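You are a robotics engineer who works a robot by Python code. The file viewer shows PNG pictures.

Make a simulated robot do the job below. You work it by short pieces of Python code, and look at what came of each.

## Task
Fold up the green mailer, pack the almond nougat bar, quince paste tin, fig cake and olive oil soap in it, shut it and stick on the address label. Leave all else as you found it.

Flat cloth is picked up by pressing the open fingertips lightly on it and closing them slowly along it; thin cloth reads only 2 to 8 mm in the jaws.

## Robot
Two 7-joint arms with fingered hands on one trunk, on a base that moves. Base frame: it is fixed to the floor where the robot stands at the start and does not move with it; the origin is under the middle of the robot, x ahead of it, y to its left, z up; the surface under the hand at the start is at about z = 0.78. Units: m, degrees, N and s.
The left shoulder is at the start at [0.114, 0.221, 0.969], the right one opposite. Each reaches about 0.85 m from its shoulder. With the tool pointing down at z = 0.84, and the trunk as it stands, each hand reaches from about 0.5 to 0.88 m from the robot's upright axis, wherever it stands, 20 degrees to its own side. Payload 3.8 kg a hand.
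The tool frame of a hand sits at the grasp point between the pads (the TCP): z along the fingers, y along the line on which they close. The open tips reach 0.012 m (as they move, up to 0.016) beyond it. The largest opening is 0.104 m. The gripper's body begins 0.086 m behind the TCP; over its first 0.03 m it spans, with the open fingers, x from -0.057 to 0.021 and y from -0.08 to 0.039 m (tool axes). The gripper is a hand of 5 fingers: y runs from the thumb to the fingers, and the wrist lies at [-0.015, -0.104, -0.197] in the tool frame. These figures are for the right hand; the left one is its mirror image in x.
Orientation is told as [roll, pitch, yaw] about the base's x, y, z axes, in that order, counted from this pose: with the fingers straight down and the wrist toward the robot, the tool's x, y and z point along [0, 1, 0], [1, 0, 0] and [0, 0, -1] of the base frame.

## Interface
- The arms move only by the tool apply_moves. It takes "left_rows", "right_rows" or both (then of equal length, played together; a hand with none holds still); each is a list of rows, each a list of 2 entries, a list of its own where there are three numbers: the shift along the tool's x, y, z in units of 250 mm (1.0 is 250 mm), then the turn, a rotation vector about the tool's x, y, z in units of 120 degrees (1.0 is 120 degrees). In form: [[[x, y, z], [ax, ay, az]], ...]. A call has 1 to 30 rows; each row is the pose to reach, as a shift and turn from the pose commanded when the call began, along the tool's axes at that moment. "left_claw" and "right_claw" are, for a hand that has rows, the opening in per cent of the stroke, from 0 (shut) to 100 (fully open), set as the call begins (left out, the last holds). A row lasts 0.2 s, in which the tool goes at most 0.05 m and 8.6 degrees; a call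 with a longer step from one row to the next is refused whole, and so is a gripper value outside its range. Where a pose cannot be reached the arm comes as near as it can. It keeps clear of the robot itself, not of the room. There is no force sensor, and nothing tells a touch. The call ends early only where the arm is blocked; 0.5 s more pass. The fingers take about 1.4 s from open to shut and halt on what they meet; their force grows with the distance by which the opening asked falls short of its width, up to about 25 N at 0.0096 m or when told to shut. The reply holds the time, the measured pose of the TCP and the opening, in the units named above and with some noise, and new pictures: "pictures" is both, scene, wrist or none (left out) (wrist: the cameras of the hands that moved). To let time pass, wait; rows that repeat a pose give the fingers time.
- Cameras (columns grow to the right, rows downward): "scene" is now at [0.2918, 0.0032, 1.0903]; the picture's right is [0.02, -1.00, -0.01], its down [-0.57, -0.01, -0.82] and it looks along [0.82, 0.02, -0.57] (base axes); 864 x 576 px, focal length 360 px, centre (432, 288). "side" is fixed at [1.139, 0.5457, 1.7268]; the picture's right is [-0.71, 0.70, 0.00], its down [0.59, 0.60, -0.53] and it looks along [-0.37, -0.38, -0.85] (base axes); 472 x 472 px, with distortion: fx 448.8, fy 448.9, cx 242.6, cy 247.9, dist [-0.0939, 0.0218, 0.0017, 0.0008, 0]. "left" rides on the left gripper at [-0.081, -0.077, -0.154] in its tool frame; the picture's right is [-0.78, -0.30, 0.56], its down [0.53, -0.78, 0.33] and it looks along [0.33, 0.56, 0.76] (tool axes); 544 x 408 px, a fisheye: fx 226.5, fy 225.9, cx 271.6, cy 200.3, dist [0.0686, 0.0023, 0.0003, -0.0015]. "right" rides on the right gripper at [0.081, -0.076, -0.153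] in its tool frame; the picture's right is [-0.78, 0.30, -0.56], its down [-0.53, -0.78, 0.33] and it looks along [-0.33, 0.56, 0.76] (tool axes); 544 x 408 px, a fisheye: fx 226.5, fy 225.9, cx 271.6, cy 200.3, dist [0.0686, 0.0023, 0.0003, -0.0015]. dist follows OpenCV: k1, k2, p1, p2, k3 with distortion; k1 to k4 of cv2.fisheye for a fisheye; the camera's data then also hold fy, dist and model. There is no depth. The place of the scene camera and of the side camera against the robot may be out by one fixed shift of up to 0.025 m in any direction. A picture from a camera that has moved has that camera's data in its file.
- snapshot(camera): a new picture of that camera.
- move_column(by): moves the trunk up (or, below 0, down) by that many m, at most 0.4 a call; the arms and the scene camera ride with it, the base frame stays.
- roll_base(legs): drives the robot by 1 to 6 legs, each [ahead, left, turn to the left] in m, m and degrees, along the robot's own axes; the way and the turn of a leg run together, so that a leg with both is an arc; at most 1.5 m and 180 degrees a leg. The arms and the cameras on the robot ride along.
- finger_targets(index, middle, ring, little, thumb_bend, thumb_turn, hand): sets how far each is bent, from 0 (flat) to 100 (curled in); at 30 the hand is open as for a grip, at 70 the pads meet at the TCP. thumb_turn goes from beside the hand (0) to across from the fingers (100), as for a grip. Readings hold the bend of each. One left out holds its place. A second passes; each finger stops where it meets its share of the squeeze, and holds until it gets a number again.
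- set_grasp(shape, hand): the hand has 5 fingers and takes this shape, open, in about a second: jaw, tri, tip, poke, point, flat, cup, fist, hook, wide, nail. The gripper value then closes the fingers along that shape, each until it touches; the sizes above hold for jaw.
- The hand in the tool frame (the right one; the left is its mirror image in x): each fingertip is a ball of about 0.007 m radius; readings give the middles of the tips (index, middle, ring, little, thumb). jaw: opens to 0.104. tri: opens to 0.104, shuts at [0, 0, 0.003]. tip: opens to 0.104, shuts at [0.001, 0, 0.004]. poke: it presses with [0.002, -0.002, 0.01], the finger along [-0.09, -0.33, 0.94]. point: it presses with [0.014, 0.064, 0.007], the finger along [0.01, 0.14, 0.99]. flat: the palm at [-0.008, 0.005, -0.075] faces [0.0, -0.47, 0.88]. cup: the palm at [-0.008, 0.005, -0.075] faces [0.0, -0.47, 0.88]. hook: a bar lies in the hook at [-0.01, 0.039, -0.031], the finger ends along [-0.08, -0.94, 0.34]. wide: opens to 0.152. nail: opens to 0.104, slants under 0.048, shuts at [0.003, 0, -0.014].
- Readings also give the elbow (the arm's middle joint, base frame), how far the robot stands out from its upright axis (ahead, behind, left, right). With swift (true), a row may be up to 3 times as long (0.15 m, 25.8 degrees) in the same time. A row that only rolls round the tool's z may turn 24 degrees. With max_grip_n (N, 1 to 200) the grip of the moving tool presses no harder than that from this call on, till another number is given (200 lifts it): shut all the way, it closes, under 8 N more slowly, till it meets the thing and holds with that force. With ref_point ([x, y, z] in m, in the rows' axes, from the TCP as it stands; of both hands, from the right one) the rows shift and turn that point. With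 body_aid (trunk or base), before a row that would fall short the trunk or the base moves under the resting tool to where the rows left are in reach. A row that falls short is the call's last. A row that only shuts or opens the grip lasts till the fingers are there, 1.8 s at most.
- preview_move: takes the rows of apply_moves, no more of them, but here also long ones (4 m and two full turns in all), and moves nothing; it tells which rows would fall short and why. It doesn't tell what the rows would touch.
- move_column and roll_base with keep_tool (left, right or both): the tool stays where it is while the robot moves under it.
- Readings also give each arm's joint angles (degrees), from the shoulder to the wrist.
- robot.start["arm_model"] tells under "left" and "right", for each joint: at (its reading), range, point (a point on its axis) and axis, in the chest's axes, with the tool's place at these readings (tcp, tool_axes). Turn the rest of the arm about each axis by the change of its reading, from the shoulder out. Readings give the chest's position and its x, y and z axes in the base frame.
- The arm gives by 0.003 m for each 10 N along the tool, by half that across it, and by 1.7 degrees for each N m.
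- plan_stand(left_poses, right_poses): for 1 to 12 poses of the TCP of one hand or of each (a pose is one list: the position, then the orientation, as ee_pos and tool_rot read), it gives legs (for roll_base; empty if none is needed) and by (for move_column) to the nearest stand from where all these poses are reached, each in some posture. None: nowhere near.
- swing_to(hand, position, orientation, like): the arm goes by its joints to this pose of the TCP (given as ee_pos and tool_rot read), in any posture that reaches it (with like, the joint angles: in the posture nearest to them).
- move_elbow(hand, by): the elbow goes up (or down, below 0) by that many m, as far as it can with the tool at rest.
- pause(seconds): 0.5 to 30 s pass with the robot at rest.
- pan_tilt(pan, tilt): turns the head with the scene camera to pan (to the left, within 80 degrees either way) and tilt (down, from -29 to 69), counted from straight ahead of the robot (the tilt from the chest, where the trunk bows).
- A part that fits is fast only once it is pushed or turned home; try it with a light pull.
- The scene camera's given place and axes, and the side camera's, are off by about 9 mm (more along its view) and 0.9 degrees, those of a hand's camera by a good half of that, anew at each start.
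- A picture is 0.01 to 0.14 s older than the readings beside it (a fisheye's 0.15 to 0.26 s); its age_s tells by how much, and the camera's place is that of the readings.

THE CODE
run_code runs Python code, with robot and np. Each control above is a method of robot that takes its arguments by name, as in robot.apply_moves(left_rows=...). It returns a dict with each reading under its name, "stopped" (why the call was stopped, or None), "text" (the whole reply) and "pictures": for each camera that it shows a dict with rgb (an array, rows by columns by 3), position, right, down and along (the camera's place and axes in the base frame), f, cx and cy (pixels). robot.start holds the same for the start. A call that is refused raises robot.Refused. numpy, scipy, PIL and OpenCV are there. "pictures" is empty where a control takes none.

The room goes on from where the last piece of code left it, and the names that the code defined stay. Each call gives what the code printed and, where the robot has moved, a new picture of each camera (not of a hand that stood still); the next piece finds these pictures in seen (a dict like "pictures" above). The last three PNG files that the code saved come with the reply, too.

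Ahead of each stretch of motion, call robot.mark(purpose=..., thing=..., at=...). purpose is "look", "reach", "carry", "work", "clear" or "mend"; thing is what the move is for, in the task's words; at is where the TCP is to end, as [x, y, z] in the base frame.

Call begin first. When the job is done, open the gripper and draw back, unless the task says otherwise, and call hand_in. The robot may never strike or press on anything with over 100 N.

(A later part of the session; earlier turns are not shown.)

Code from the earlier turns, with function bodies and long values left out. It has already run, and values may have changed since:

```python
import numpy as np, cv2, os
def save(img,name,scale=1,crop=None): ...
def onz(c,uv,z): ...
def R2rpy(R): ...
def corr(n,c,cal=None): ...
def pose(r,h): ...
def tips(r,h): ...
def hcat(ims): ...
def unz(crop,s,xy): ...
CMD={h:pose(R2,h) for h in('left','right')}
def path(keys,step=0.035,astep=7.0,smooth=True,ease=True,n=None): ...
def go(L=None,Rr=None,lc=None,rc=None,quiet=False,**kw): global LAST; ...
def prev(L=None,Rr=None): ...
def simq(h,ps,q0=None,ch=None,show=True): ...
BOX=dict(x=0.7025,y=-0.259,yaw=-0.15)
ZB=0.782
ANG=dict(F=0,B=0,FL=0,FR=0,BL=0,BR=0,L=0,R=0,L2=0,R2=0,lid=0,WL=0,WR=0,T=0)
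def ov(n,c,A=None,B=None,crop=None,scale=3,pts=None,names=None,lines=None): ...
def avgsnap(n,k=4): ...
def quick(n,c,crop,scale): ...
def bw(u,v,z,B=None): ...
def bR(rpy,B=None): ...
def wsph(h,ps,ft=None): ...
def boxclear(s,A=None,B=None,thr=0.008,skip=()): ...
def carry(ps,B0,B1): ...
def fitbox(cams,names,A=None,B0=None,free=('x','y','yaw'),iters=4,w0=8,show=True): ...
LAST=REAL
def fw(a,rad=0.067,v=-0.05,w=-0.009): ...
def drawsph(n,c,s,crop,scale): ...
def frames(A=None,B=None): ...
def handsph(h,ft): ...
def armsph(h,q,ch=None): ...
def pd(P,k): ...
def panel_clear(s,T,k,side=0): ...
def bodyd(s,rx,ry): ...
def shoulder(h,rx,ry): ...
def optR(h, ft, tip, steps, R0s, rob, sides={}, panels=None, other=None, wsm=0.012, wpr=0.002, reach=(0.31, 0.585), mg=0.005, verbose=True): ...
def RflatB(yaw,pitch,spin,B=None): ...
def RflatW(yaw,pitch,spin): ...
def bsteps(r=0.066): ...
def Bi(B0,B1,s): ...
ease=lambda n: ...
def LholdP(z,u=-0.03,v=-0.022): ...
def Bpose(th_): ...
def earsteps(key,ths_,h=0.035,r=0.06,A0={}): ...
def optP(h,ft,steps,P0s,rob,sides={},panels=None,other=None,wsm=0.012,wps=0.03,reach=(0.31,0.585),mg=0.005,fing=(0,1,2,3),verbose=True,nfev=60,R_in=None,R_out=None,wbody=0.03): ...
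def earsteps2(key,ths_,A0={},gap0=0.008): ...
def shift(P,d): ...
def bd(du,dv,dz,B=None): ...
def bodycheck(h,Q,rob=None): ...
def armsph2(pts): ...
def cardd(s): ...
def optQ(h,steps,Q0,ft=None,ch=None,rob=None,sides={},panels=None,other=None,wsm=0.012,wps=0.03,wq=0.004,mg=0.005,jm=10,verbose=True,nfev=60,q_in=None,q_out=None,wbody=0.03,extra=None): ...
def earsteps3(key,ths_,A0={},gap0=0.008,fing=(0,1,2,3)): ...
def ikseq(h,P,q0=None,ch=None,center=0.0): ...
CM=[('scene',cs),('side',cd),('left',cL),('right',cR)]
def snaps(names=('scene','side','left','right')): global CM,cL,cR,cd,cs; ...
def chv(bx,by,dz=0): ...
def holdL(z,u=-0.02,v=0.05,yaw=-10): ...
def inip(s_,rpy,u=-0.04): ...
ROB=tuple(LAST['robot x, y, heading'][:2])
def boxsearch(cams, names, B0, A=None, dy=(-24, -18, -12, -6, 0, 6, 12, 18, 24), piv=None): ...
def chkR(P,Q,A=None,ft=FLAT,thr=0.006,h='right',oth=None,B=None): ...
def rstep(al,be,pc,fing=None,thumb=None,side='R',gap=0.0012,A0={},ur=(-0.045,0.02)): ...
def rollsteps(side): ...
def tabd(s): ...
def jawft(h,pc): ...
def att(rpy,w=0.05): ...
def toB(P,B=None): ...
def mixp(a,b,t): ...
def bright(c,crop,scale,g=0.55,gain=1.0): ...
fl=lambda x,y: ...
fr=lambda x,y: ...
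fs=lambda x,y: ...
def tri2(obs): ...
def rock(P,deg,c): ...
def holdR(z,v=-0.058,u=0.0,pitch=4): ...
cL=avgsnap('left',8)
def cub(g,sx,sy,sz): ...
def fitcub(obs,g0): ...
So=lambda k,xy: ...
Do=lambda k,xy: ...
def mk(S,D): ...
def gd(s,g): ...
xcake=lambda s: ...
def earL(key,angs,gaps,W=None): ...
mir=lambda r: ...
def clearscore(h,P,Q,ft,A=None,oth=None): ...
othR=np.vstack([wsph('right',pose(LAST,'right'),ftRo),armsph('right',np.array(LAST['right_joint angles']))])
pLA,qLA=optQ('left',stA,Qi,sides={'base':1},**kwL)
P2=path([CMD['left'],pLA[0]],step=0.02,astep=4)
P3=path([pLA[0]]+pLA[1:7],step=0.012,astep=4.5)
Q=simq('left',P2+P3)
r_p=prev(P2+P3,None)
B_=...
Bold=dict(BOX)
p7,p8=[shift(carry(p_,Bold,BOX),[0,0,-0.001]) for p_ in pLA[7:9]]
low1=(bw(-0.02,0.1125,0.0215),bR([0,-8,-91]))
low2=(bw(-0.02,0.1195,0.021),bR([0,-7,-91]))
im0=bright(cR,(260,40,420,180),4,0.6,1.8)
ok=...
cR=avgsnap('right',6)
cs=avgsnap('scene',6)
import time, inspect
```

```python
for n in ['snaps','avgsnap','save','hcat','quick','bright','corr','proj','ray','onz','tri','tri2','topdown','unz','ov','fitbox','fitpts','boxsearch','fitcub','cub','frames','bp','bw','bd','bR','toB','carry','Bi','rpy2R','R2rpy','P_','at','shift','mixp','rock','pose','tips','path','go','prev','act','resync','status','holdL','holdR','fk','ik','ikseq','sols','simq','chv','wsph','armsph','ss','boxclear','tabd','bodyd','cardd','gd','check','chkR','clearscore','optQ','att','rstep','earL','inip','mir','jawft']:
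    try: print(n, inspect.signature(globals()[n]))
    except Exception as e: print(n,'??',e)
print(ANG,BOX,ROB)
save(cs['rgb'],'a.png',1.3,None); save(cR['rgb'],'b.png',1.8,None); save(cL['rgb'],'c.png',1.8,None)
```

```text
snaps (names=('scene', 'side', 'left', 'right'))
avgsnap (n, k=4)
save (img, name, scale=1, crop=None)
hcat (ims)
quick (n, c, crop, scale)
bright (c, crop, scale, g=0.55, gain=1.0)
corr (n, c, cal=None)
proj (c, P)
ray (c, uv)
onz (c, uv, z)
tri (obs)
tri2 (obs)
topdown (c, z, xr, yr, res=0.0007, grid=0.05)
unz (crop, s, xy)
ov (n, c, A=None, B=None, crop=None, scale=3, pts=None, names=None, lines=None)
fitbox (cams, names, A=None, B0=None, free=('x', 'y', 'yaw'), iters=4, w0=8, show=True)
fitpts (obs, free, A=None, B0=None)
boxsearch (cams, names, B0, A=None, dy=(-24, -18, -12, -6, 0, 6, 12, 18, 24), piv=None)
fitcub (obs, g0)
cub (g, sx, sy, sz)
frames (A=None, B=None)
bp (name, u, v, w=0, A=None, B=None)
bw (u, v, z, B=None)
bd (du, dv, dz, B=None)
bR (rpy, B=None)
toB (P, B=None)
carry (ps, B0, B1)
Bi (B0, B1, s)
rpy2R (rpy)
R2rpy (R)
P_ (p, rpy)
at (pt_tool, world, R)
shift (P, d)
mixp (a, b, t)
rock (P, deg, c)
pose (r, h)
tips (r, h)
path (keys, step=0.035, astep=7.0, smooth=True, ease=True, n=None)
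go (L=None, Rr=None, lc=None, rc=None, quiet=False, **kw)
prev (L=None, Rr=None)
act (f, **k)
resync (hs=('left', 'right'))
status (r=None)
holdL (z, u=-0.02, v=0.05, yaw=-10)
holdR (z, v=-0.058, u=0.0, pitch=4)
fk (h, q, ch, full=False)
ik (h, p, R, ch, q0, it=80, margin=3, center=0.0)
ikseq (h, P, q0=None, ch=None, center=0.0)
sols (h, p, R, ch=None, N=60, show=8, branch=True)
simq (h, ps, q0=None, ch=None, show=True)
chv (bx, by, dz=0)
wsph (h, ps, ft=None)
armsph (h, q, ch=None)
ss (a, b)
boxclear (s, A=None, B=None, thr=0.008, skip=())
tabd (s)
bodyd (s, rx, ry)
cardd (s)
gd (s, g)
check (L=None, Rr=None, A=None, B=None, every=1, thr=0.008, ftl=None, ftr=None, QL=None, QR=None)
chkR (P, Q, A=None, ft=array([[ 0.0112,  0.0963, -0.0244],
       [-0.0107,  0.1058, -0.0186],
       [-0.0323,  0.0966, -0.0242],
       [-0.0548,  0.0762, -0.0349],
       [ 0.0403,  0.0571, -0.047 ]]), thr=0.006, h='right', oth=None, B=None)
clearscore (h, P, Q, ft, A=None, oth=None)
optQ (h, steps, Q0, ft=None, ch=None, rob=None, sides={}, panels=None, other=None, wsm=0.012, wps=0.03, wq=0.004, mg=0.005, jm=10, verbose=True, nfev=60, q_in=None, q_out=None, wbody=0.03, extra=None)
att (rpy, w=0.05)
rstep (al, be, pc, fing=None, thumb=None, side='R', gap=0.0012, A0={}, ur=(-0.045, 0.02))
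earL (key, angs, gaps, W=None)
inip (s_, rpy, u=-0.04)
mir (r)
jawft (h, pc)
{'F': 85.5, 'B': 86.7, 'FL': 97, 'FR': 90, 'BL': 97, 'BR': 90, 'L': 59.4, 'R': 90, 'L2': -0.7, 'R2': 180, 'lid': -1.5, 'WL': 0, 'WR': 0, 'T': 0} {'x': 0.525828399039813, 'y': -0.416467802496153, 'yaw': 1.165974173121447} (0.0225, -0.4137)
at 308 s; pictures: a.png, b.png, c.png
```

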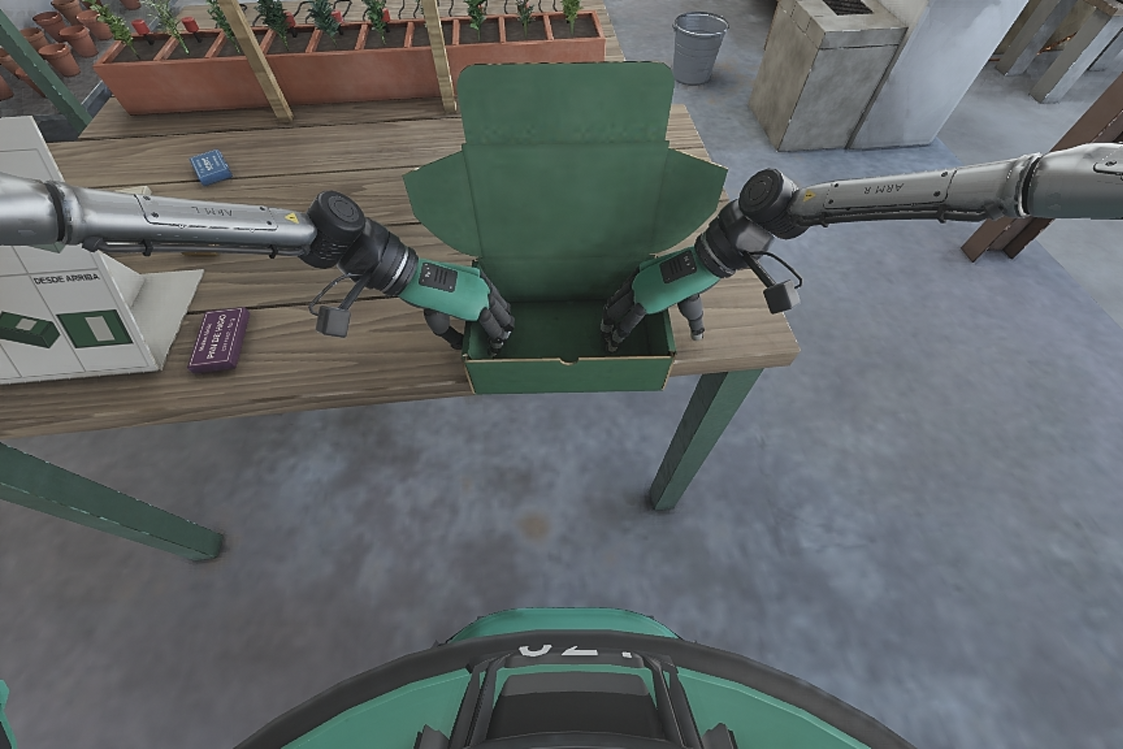

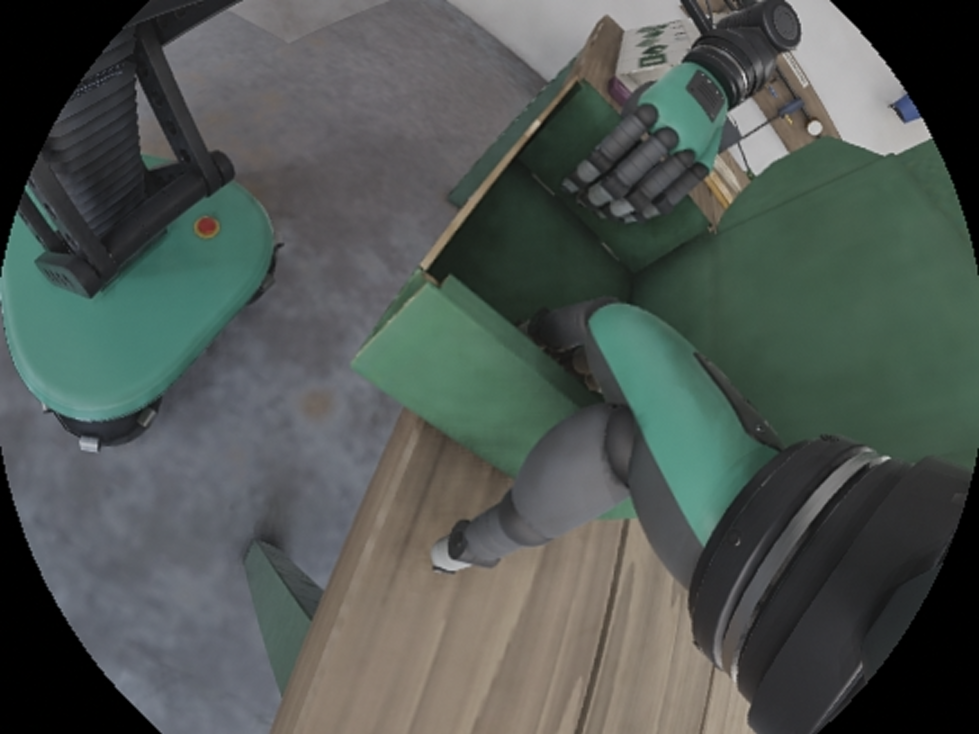

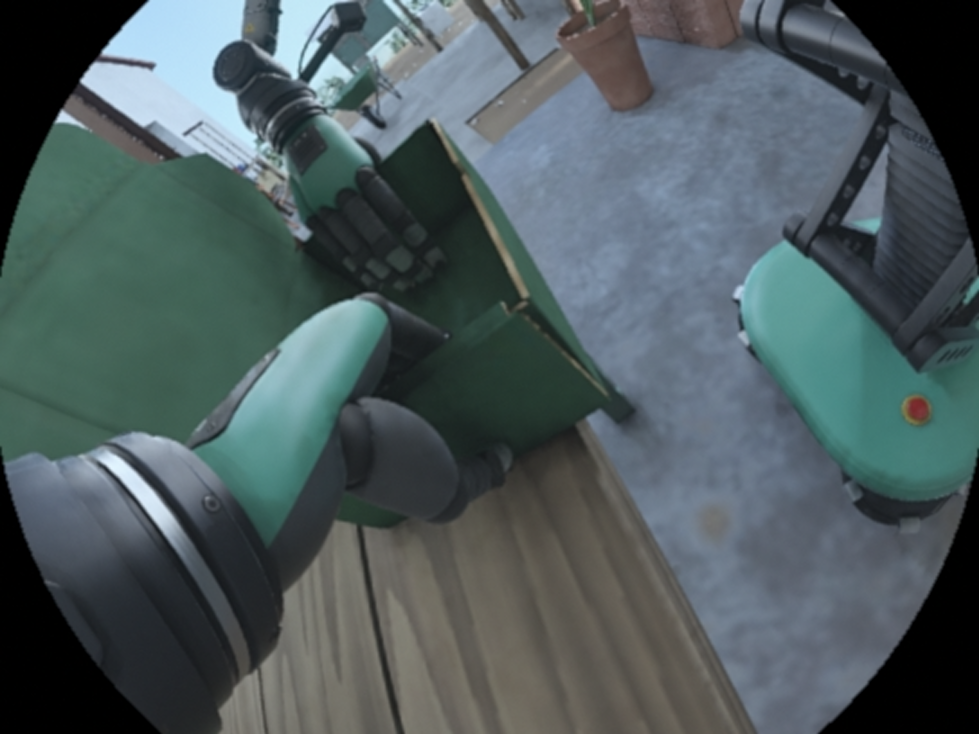

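```python
ANG.update(L=90,L2=165,FL=90,BL=90)
tl=tips(LAST,'left')
print(np.round(toB(tl),4))
P0=CMD['left']
for dg in (-12,-17):
    Pn=rock(P0,dg,tl[4])
    loc=np.array(LAST['left_fingertips'])
    pm=pose(LAST,'left')
    Pm=rock(pm,dg,tl[4])
    print(dg,R2rpy(Pn[1]).round(1),np.round(toB(Pm[0]+loc@Pm[1].T),4).tolist())
    s=wsph('left',Pm,loc)
    print(boxclear(s,thr=0.004))
print(boxclear(wsph('left',pose(LAST,'left'),np.array(LAST['left_fingertips'])),thr=0.004))
save(bright(cR,(260,40,420,180),5) if False else cR['rgb'],'b.png',5,(260,40,420,180))
```

```text
[[-0.0269  0.0959  0.0213]
 [-0.0097  0.0948  0.0219]
 [ 0.0064  0.0956  0.0251]
 [ 0.0213  0.0983  0.0376]
 [-0.0213  0.1297  0.0189]]
-12 [  1.  -19.  -90.1] [[-0.027, 0.0971, 0.0282], [-0.0098, 0.0962, 0.0292], [0.0063, 0.0976, 0.0324], [0.021, 0.103, 0.0443], [-0.0213, 0.1297, 0.0189]]
['FL:thumb- 0', 'L:thumb- -3', 'L2:lit- -4']
-17 [  1.5 -23.9 -90.2] [[-0.027, 0.098, 0.031], [-0.0099, 0.0972, 0.0322], [0.0062, 0.0989, 0.0353], [0.0208, 0.1053, 0.0467], [-0.0213, 0.1297, 0.0189]]
['FL:thumb- 0', 'BL:lit+ 2', 'L:thumb- -3', 'L2:lit- -6']
['FL:thumb- 0', 'L:thumb- -3', 'L2:idx- -3']
at 308 s; pictures: b.png
```

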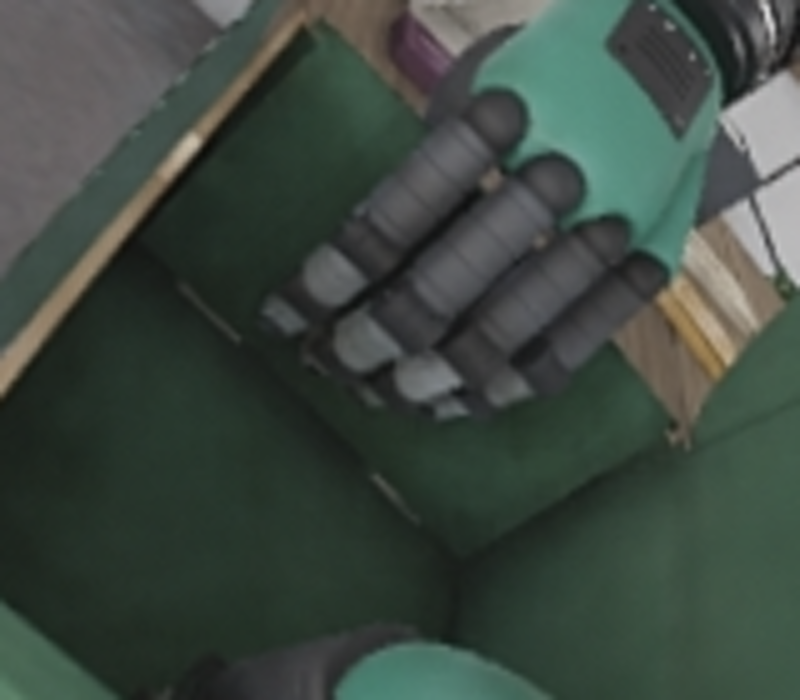

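```python
c=tl[4].copy()
Pa=rock(CMD['left'],-12,c)
Pb=shift(rock(CMD['left'],-16,c),[0,0,0.002])
Ls=path([CMD['left'],Pa,Pb],astep=3.5)
print(len(Ls))
simq('left',Ls[-1:])
robot.mark(purpose='work',thing='green mailer: seat the left wall tabs',at=Pb[0].tolist())
go(Ls+[Pb],None)
print(LAST['left_grip_width'],np.round(toB(tips(LAST,'left')),4))
snaps()
save(cR['rgb'],'b.png',5,(260,40,420,180)); save(cL['rgb'],'c.png',3,(160,40,400,300))
```

```text
6
left worst 0.0000 0.0 min [  80.   45. -113.   74.  -13.   48.   67.] max [  80.   45. -113.   74.  -13.   48.   67.] end [  80.   45. -113.   74.  -13.   48.   67.]
NOTE ["left joints allow a turn about the tool's z of: [260.0, -220.0]"]
left [ 0.5034 -0.2968  0.8058] [1.6, -20.3, -90.9] err mm [ 0.1 -0.4 -2. ] 2.7deg w 0.0155 jaw q [  82.   45. -115.   76.  -15.   46.   70.]
right [ 0.5233 -0.5376  0.7954] [-0.9, 1.4, 94.5] err mm [ 3.7  2.4 10.5] 2.8deg w 0.0956 jaw q [  93.   34. -125.   74.  -35.   43.   92.]
t 309.7 stopped None
0.0155 [[-0.0255  0.1079  0.0267]
 [-0.0104  0.1084  0.0271]
 [ 0.0062  0.1068  0.0305]
 [ 0.0225  0.1058  0.0437]
 [-0.0209  0.1312  0.018 ]]
at 311 s; pictures: scene, left, side, b.png, c.png
```

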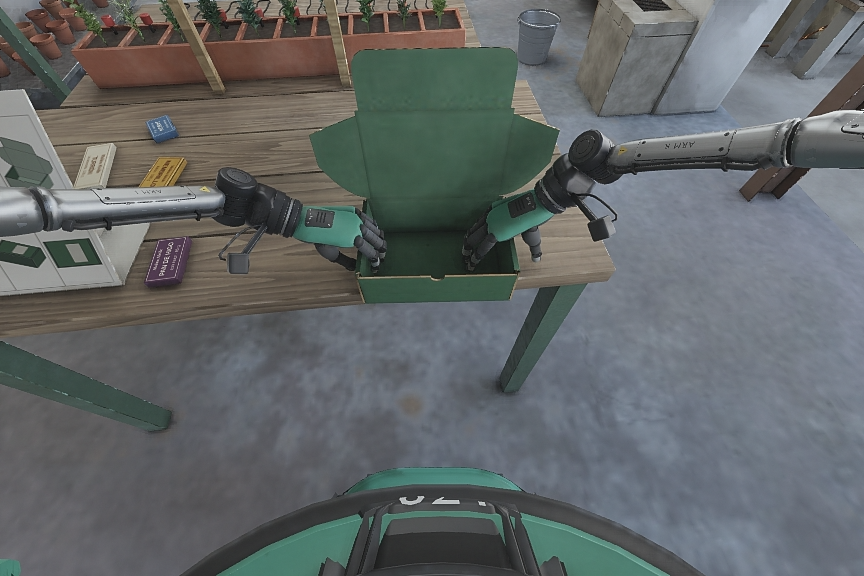

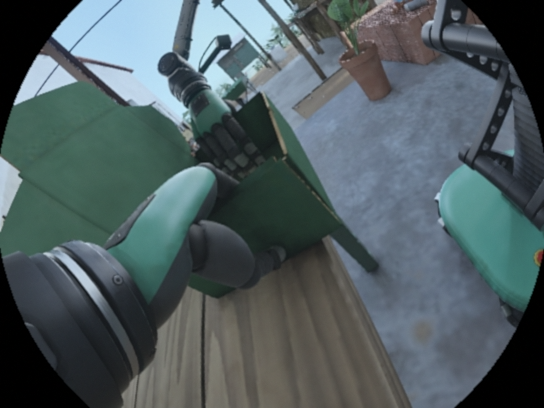

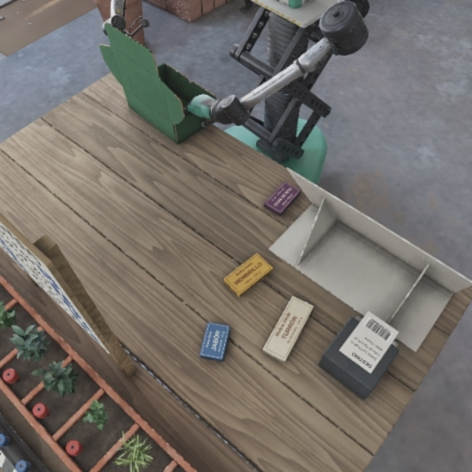

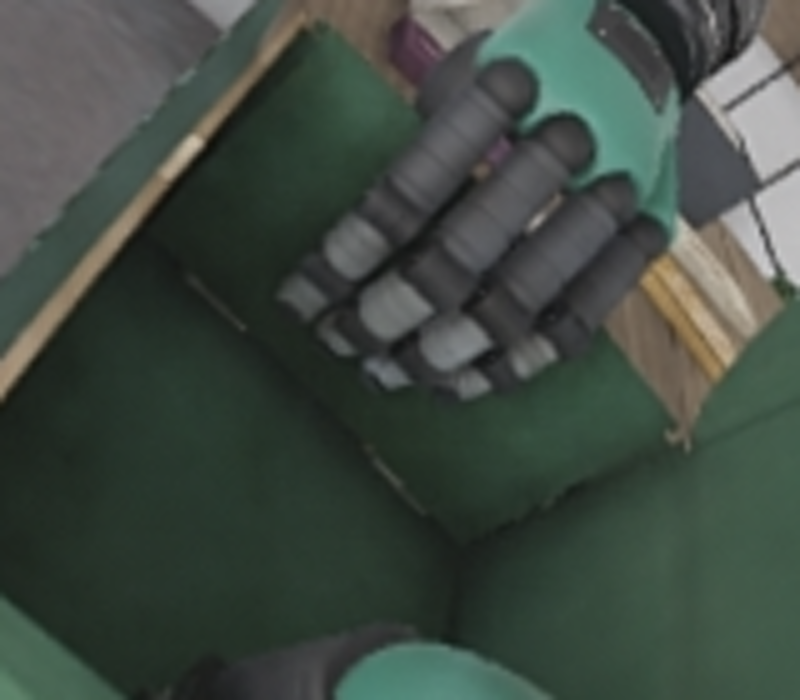

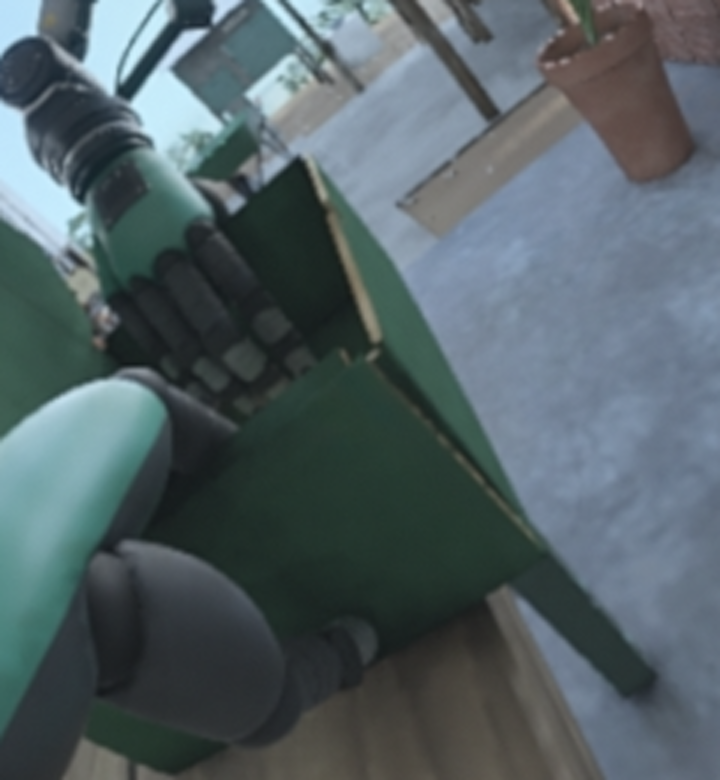

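```python
low3=(bw(-0.02,0.1215,0.021), bR([0,-7,-91]))
Ls=path([CMD['left'],low3],astep=4.5)
robot.mark(purpose='work',thing='green mailer: seat the left wall tabs',at=low3[0].tolist())
go(Ls+[low3],None,lc=22)
go([low3],None,lc=0)
print(LAST['left_grip_width'],np.round(toB(tips(LAST,'left')),4))
snaps()
save(cR['rgb'],'b.png',5,(260,40,420,180)); save(cL['rgb'],'c.png',3,(160,40,400,300))
```

```text
NOTE ["left joints allow a turn about the tool's z of: [330.0, -210.0]"]
left [ 0.5022 -0.2954  0.8031] [0.2, -7.0, -89.8] err mm [-1.2 -0.   0.1] 0.2deg w 0.0239 jaw q [  93.   40. -126.   81.  -25.   38.   86.]
right [ 0.5238 -0.5341  0.7965] [-0.8, 1.6, 94.5] err mm [ 4.2  5.9 11.6] 2.5deg w 0.0956 jaw q [  93.   34. -125.   74.  -35.   43.   92.]
t 312.6 stopped None
NOTE ["left joints allow a turn about the tool's z of: [330.0, -210.0]"]
left [ 0.5024 -0.2929  0.8012] [0.2, -6.8, -90.0] err mm [-1.   2.5 -1.8] 0.3deg w 0.0113 jaw q [  93.   40. -126.   81.  -25.   39.   85.]
right [ 0.524 -0.534  0.797] [-0.9, 1.6, 94.5] err mm [ 4.4  6.  12.1] 2.6deg w 0.096 jaw q [  93.   34. -125.   74.  -35.   43.   92.]
t 314.2 stopped None
0.0113 [[-0.0275  0.1108  0.0187]
 [-0.0091  0.1111  0.0183]
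 [ 0.0056  0.1098  0.0222]
 [ 0.0211  0.1113  0.0336]
 [-0.0208  0.1301  0.0169]]
at 315 s; pictures: scene, left, side, b.png, c.png
```

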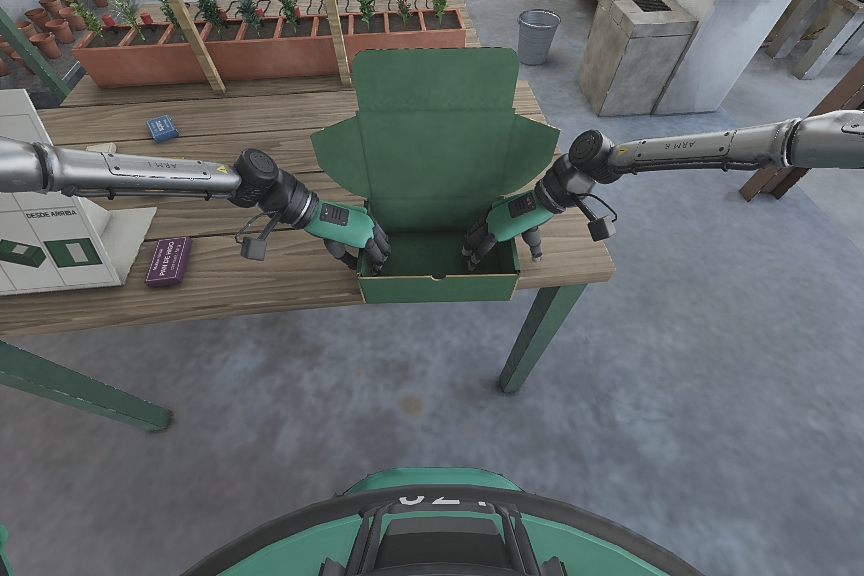

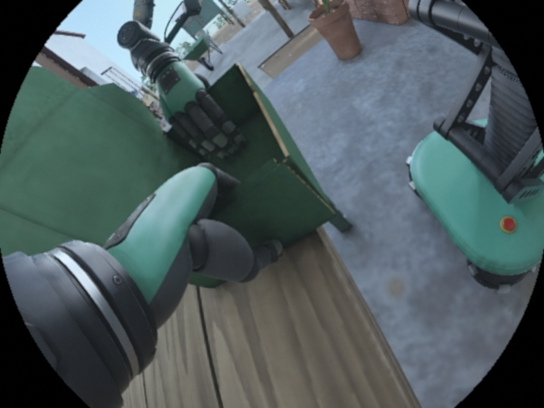

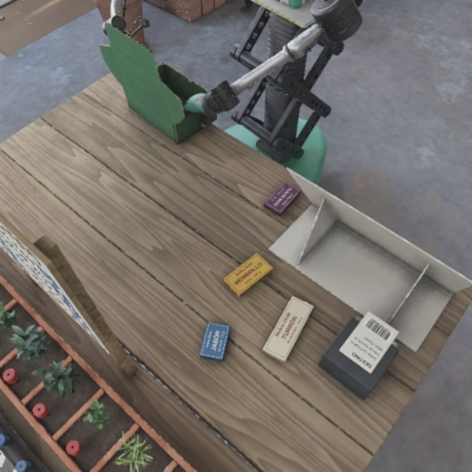

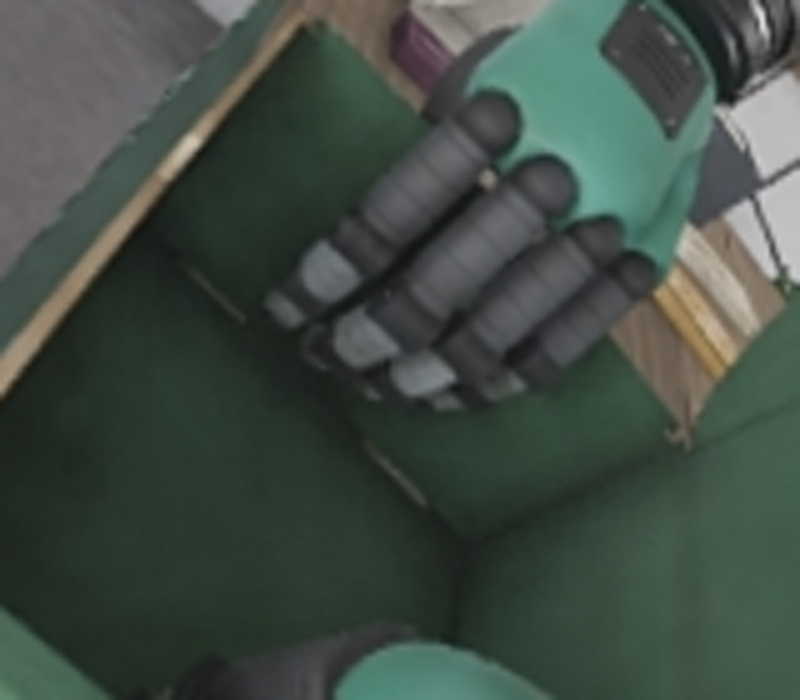

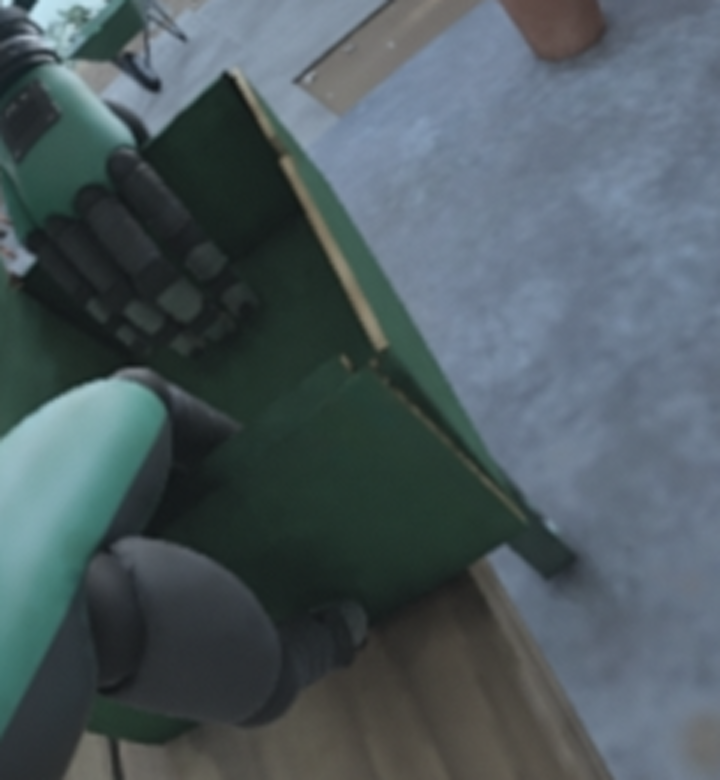

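```python
cRa=avgsnap('right',6); cLa=avgsnap('left',6); csa=avgsnap('scene',6)
def bimg(c,crop,scale,g=0.55,gain=1.0):
    from PIL import Image
    im=c['rgb'].astype(np.float32)/255.
    im=np.clip(gain*im**g,0,1)
    im=Image.fromarray((im*255).astype(np.uint8)).crop(crop)
    return im.resize((int(im.width*scale),int(im.height*scale)),Image.BICUBIC)
bimg(cRa,(270,70,380,170),9,0.55,1.5).save('a.png')
bimg(cLa,(200,90,300,190),9,0.55,1.5).save('b.png')
bimg(csa,(340,190,540,310),5,0.55,1.3).save('c.png')
```

```text
at 319 s; pictures: a.png, b.png, c.png
```

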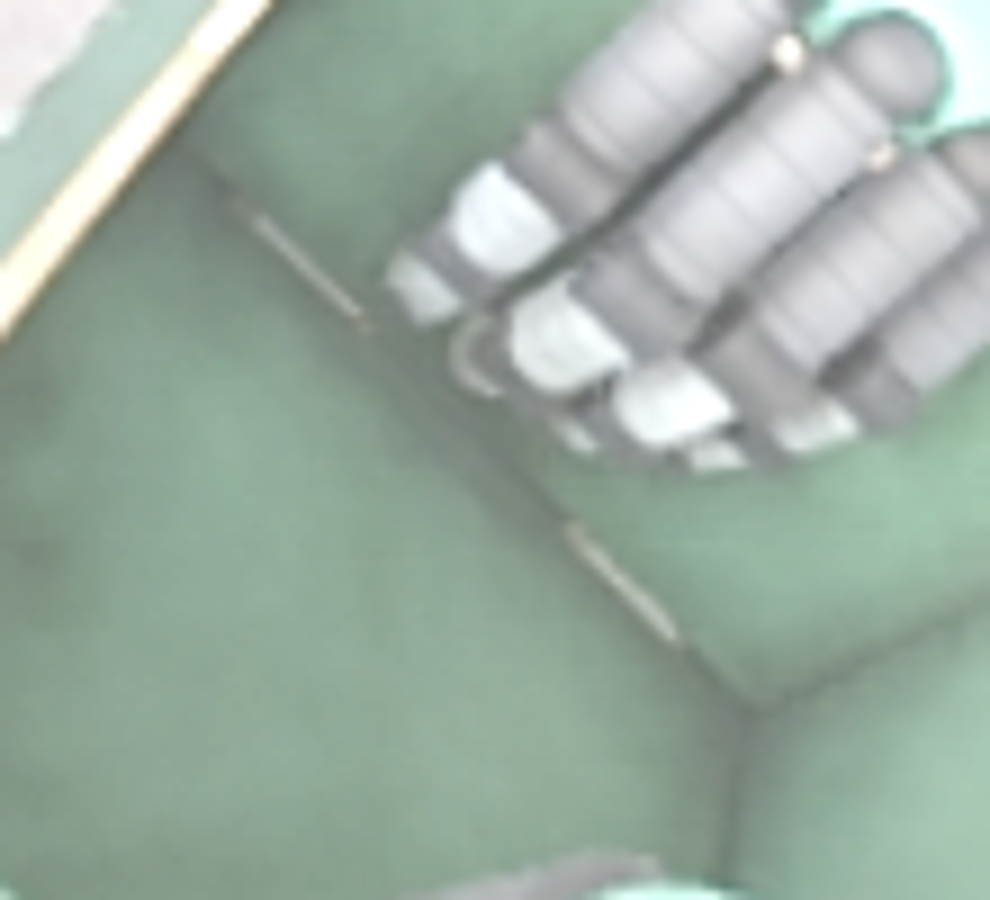

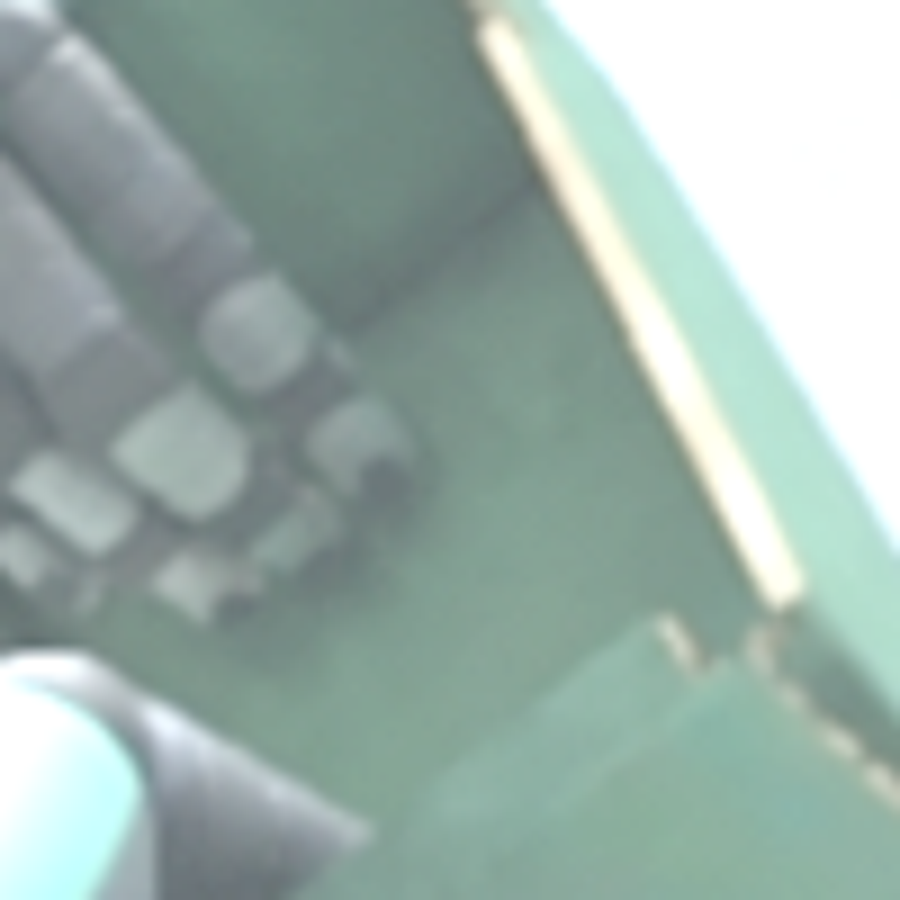

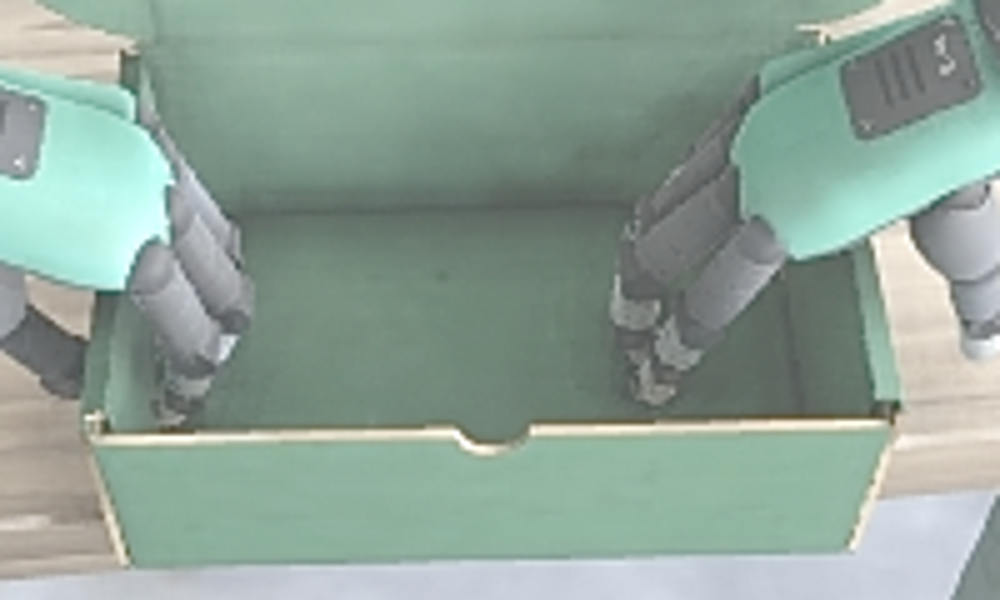

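```python
cRc=corr('right',cRa); cLc=corr('left',cLa)
for nm,xy in [('t1a',(235,205)),('t1b',(368,325)),('t2a',(570,535)),('t2b',(680,643)),('corner',(760,715)),('footF',(190,160))]:
    uv=unz((270,70,380,170),9,xy)
    print(nm,np.round(toB(onz(cRc,uv,ZB+0.0015)),4))
for nm,xy in [('r1',(350,325)),('r2',(530,185))]:
    uv=unz((200,90,300,190),9,xy)
    print(nm,np.round(toB(onz(cLc,uv,ZB+0.0015)),4))
```

```text
t1a [-0.0556  0.1148  0.0015]
t1b [-0.0246  0.1165  0.0015]
t2a [0.0277 0.1145 0.0015]
t2b [0.058  0.1164 0.0015]
corner [0.0813 0.1201 0.0015]
footF [-0.0663  0.1156  0.0015]
r1 [-0.0103 -0.1239  0.0015]
r2 [-0.0543 -0.1195  0.0015]
at 319 s; pictures: none, as the robot has not moved
```

```python
c=tips(LAST,'left')[4].copy()
P0=CMD['left']
Pa=shift(rock(P0,-11,c),[0,0,0.002])
Ls=path([P0,Pa],astep=3.5)
robot.mark(purpose='work',thing='green mailer: seat the left wall tabs',at=Pa[0].tolist())
go(Ls+[Pa],None)
print(LAST['left_grip_width'],np.round(toB(tips(LAST,'left')),4))
cRa=avgsnap('right',4)
bimg(cRa,(270,70,380,170),9,0.55,1.5).save('a.png')
```

```text
NOTE ["left joints allow a turn about the tool's z of: [360.0, -220.0]"]
left [ 0.5027 -0.2945  0.8037] [0.9, -15.6, -91.7] err mm [-0.6 -0.  -2.9] 2.9deg w 0.0091 jaw q [  86.   43. -118.   77.  -19.   44.   75.]
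right [ 0.5258 -0.5357  0.794 ] [-1.0, 1.4, 94.5] err mm [6.2 4.3 9.1] 2.8deg w 0.096 jaw q [  93.   34. -125.   74.  -35.   43.   92.]
t 320.9 stopped None
0.0091 [[-0.0258  0.1114  0.023 ]
 [-0.0096  0.1119  0.0221]
 [ 0.006   0.1103  0.0271]
 [ 0.0217  0.1087  0.039 ]
 [-0.0204  0.1298  0.0165]]
at 321 s; pictures: scene, left, side, a.png
```

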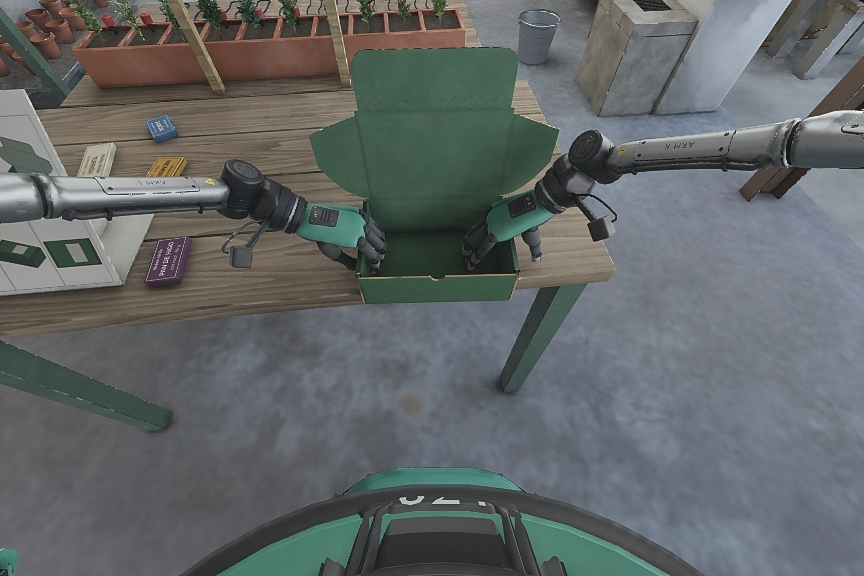

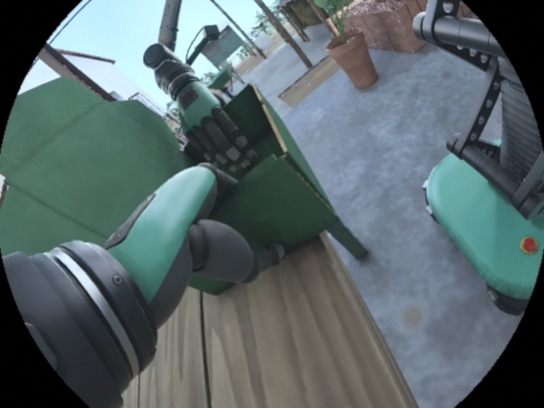

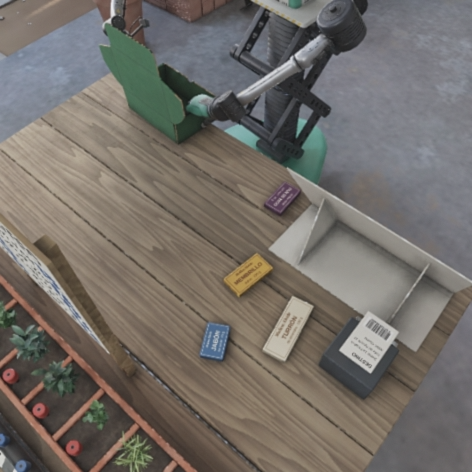

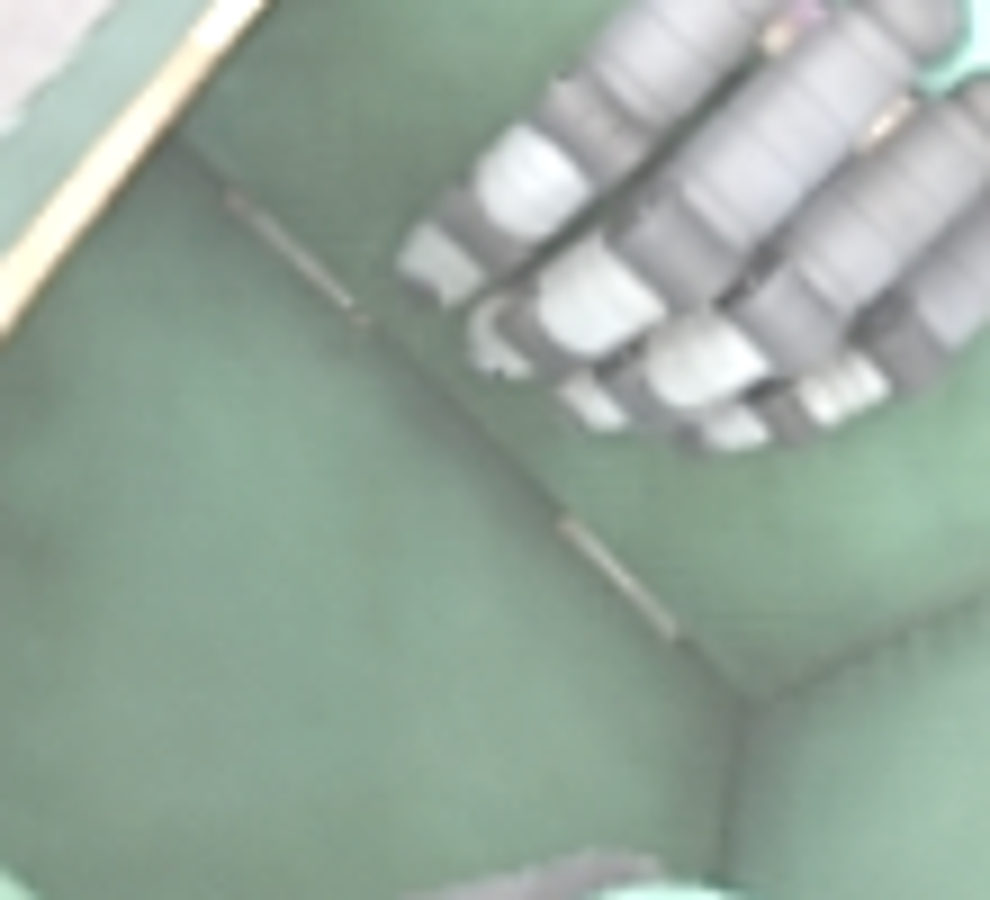

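```python
c=tips(LAST,'left')[4].copy()
Pb=shift(rock(P0,2,c),[0,0,-0.0005])
Ls=path([CMD['left'],Pb],astep=4.0)
robot.mark(purpose='work',thing='green mailer: seat the left wall tabs',at=Pb[0].tolist())
go(Ls+[Pb],None)
print(LAST['left_grip_width'],np.round(toB(tips(LAST,'left')),4))
cRa=avgsnap('right',4)
bimg(cRa,(270,70,380,170),9,0.55,1.5).save('a.png')
```

```text
NOTE ["left joints allow a turn about the tool's z of: [320.0, -210.0]"]
left [ 0.5022 -0.2939  0.8033] [0.0, -5.3, -90.1] err mm [-1.2  1.7  1.1] 0.4deg w 0.0079 jaw q [  96.   39. -129.   81.  -24.   38.   86.]
right [ 0.5232 -0.5348  0.7971] [-1.0, 1.5, 94.4] err mm [ 3.6  5.2 12.2] 2.7deg w 0.096 jaw q [  93.   34. -125.   74.  -35.   43.   92.]
t 322.9 stopped None
0.0079 [[-0.0267  0.1104  0.0195]
 [-0.0106  0.1111  0.0194]
 [ 0.0059  0.1105  0.0231]
 [ 0.0199  0.1101  0.0362]
 [-0.0213  0.1297  0.0182]]
at 324 s; pictures: scene, left, side, a.png
```

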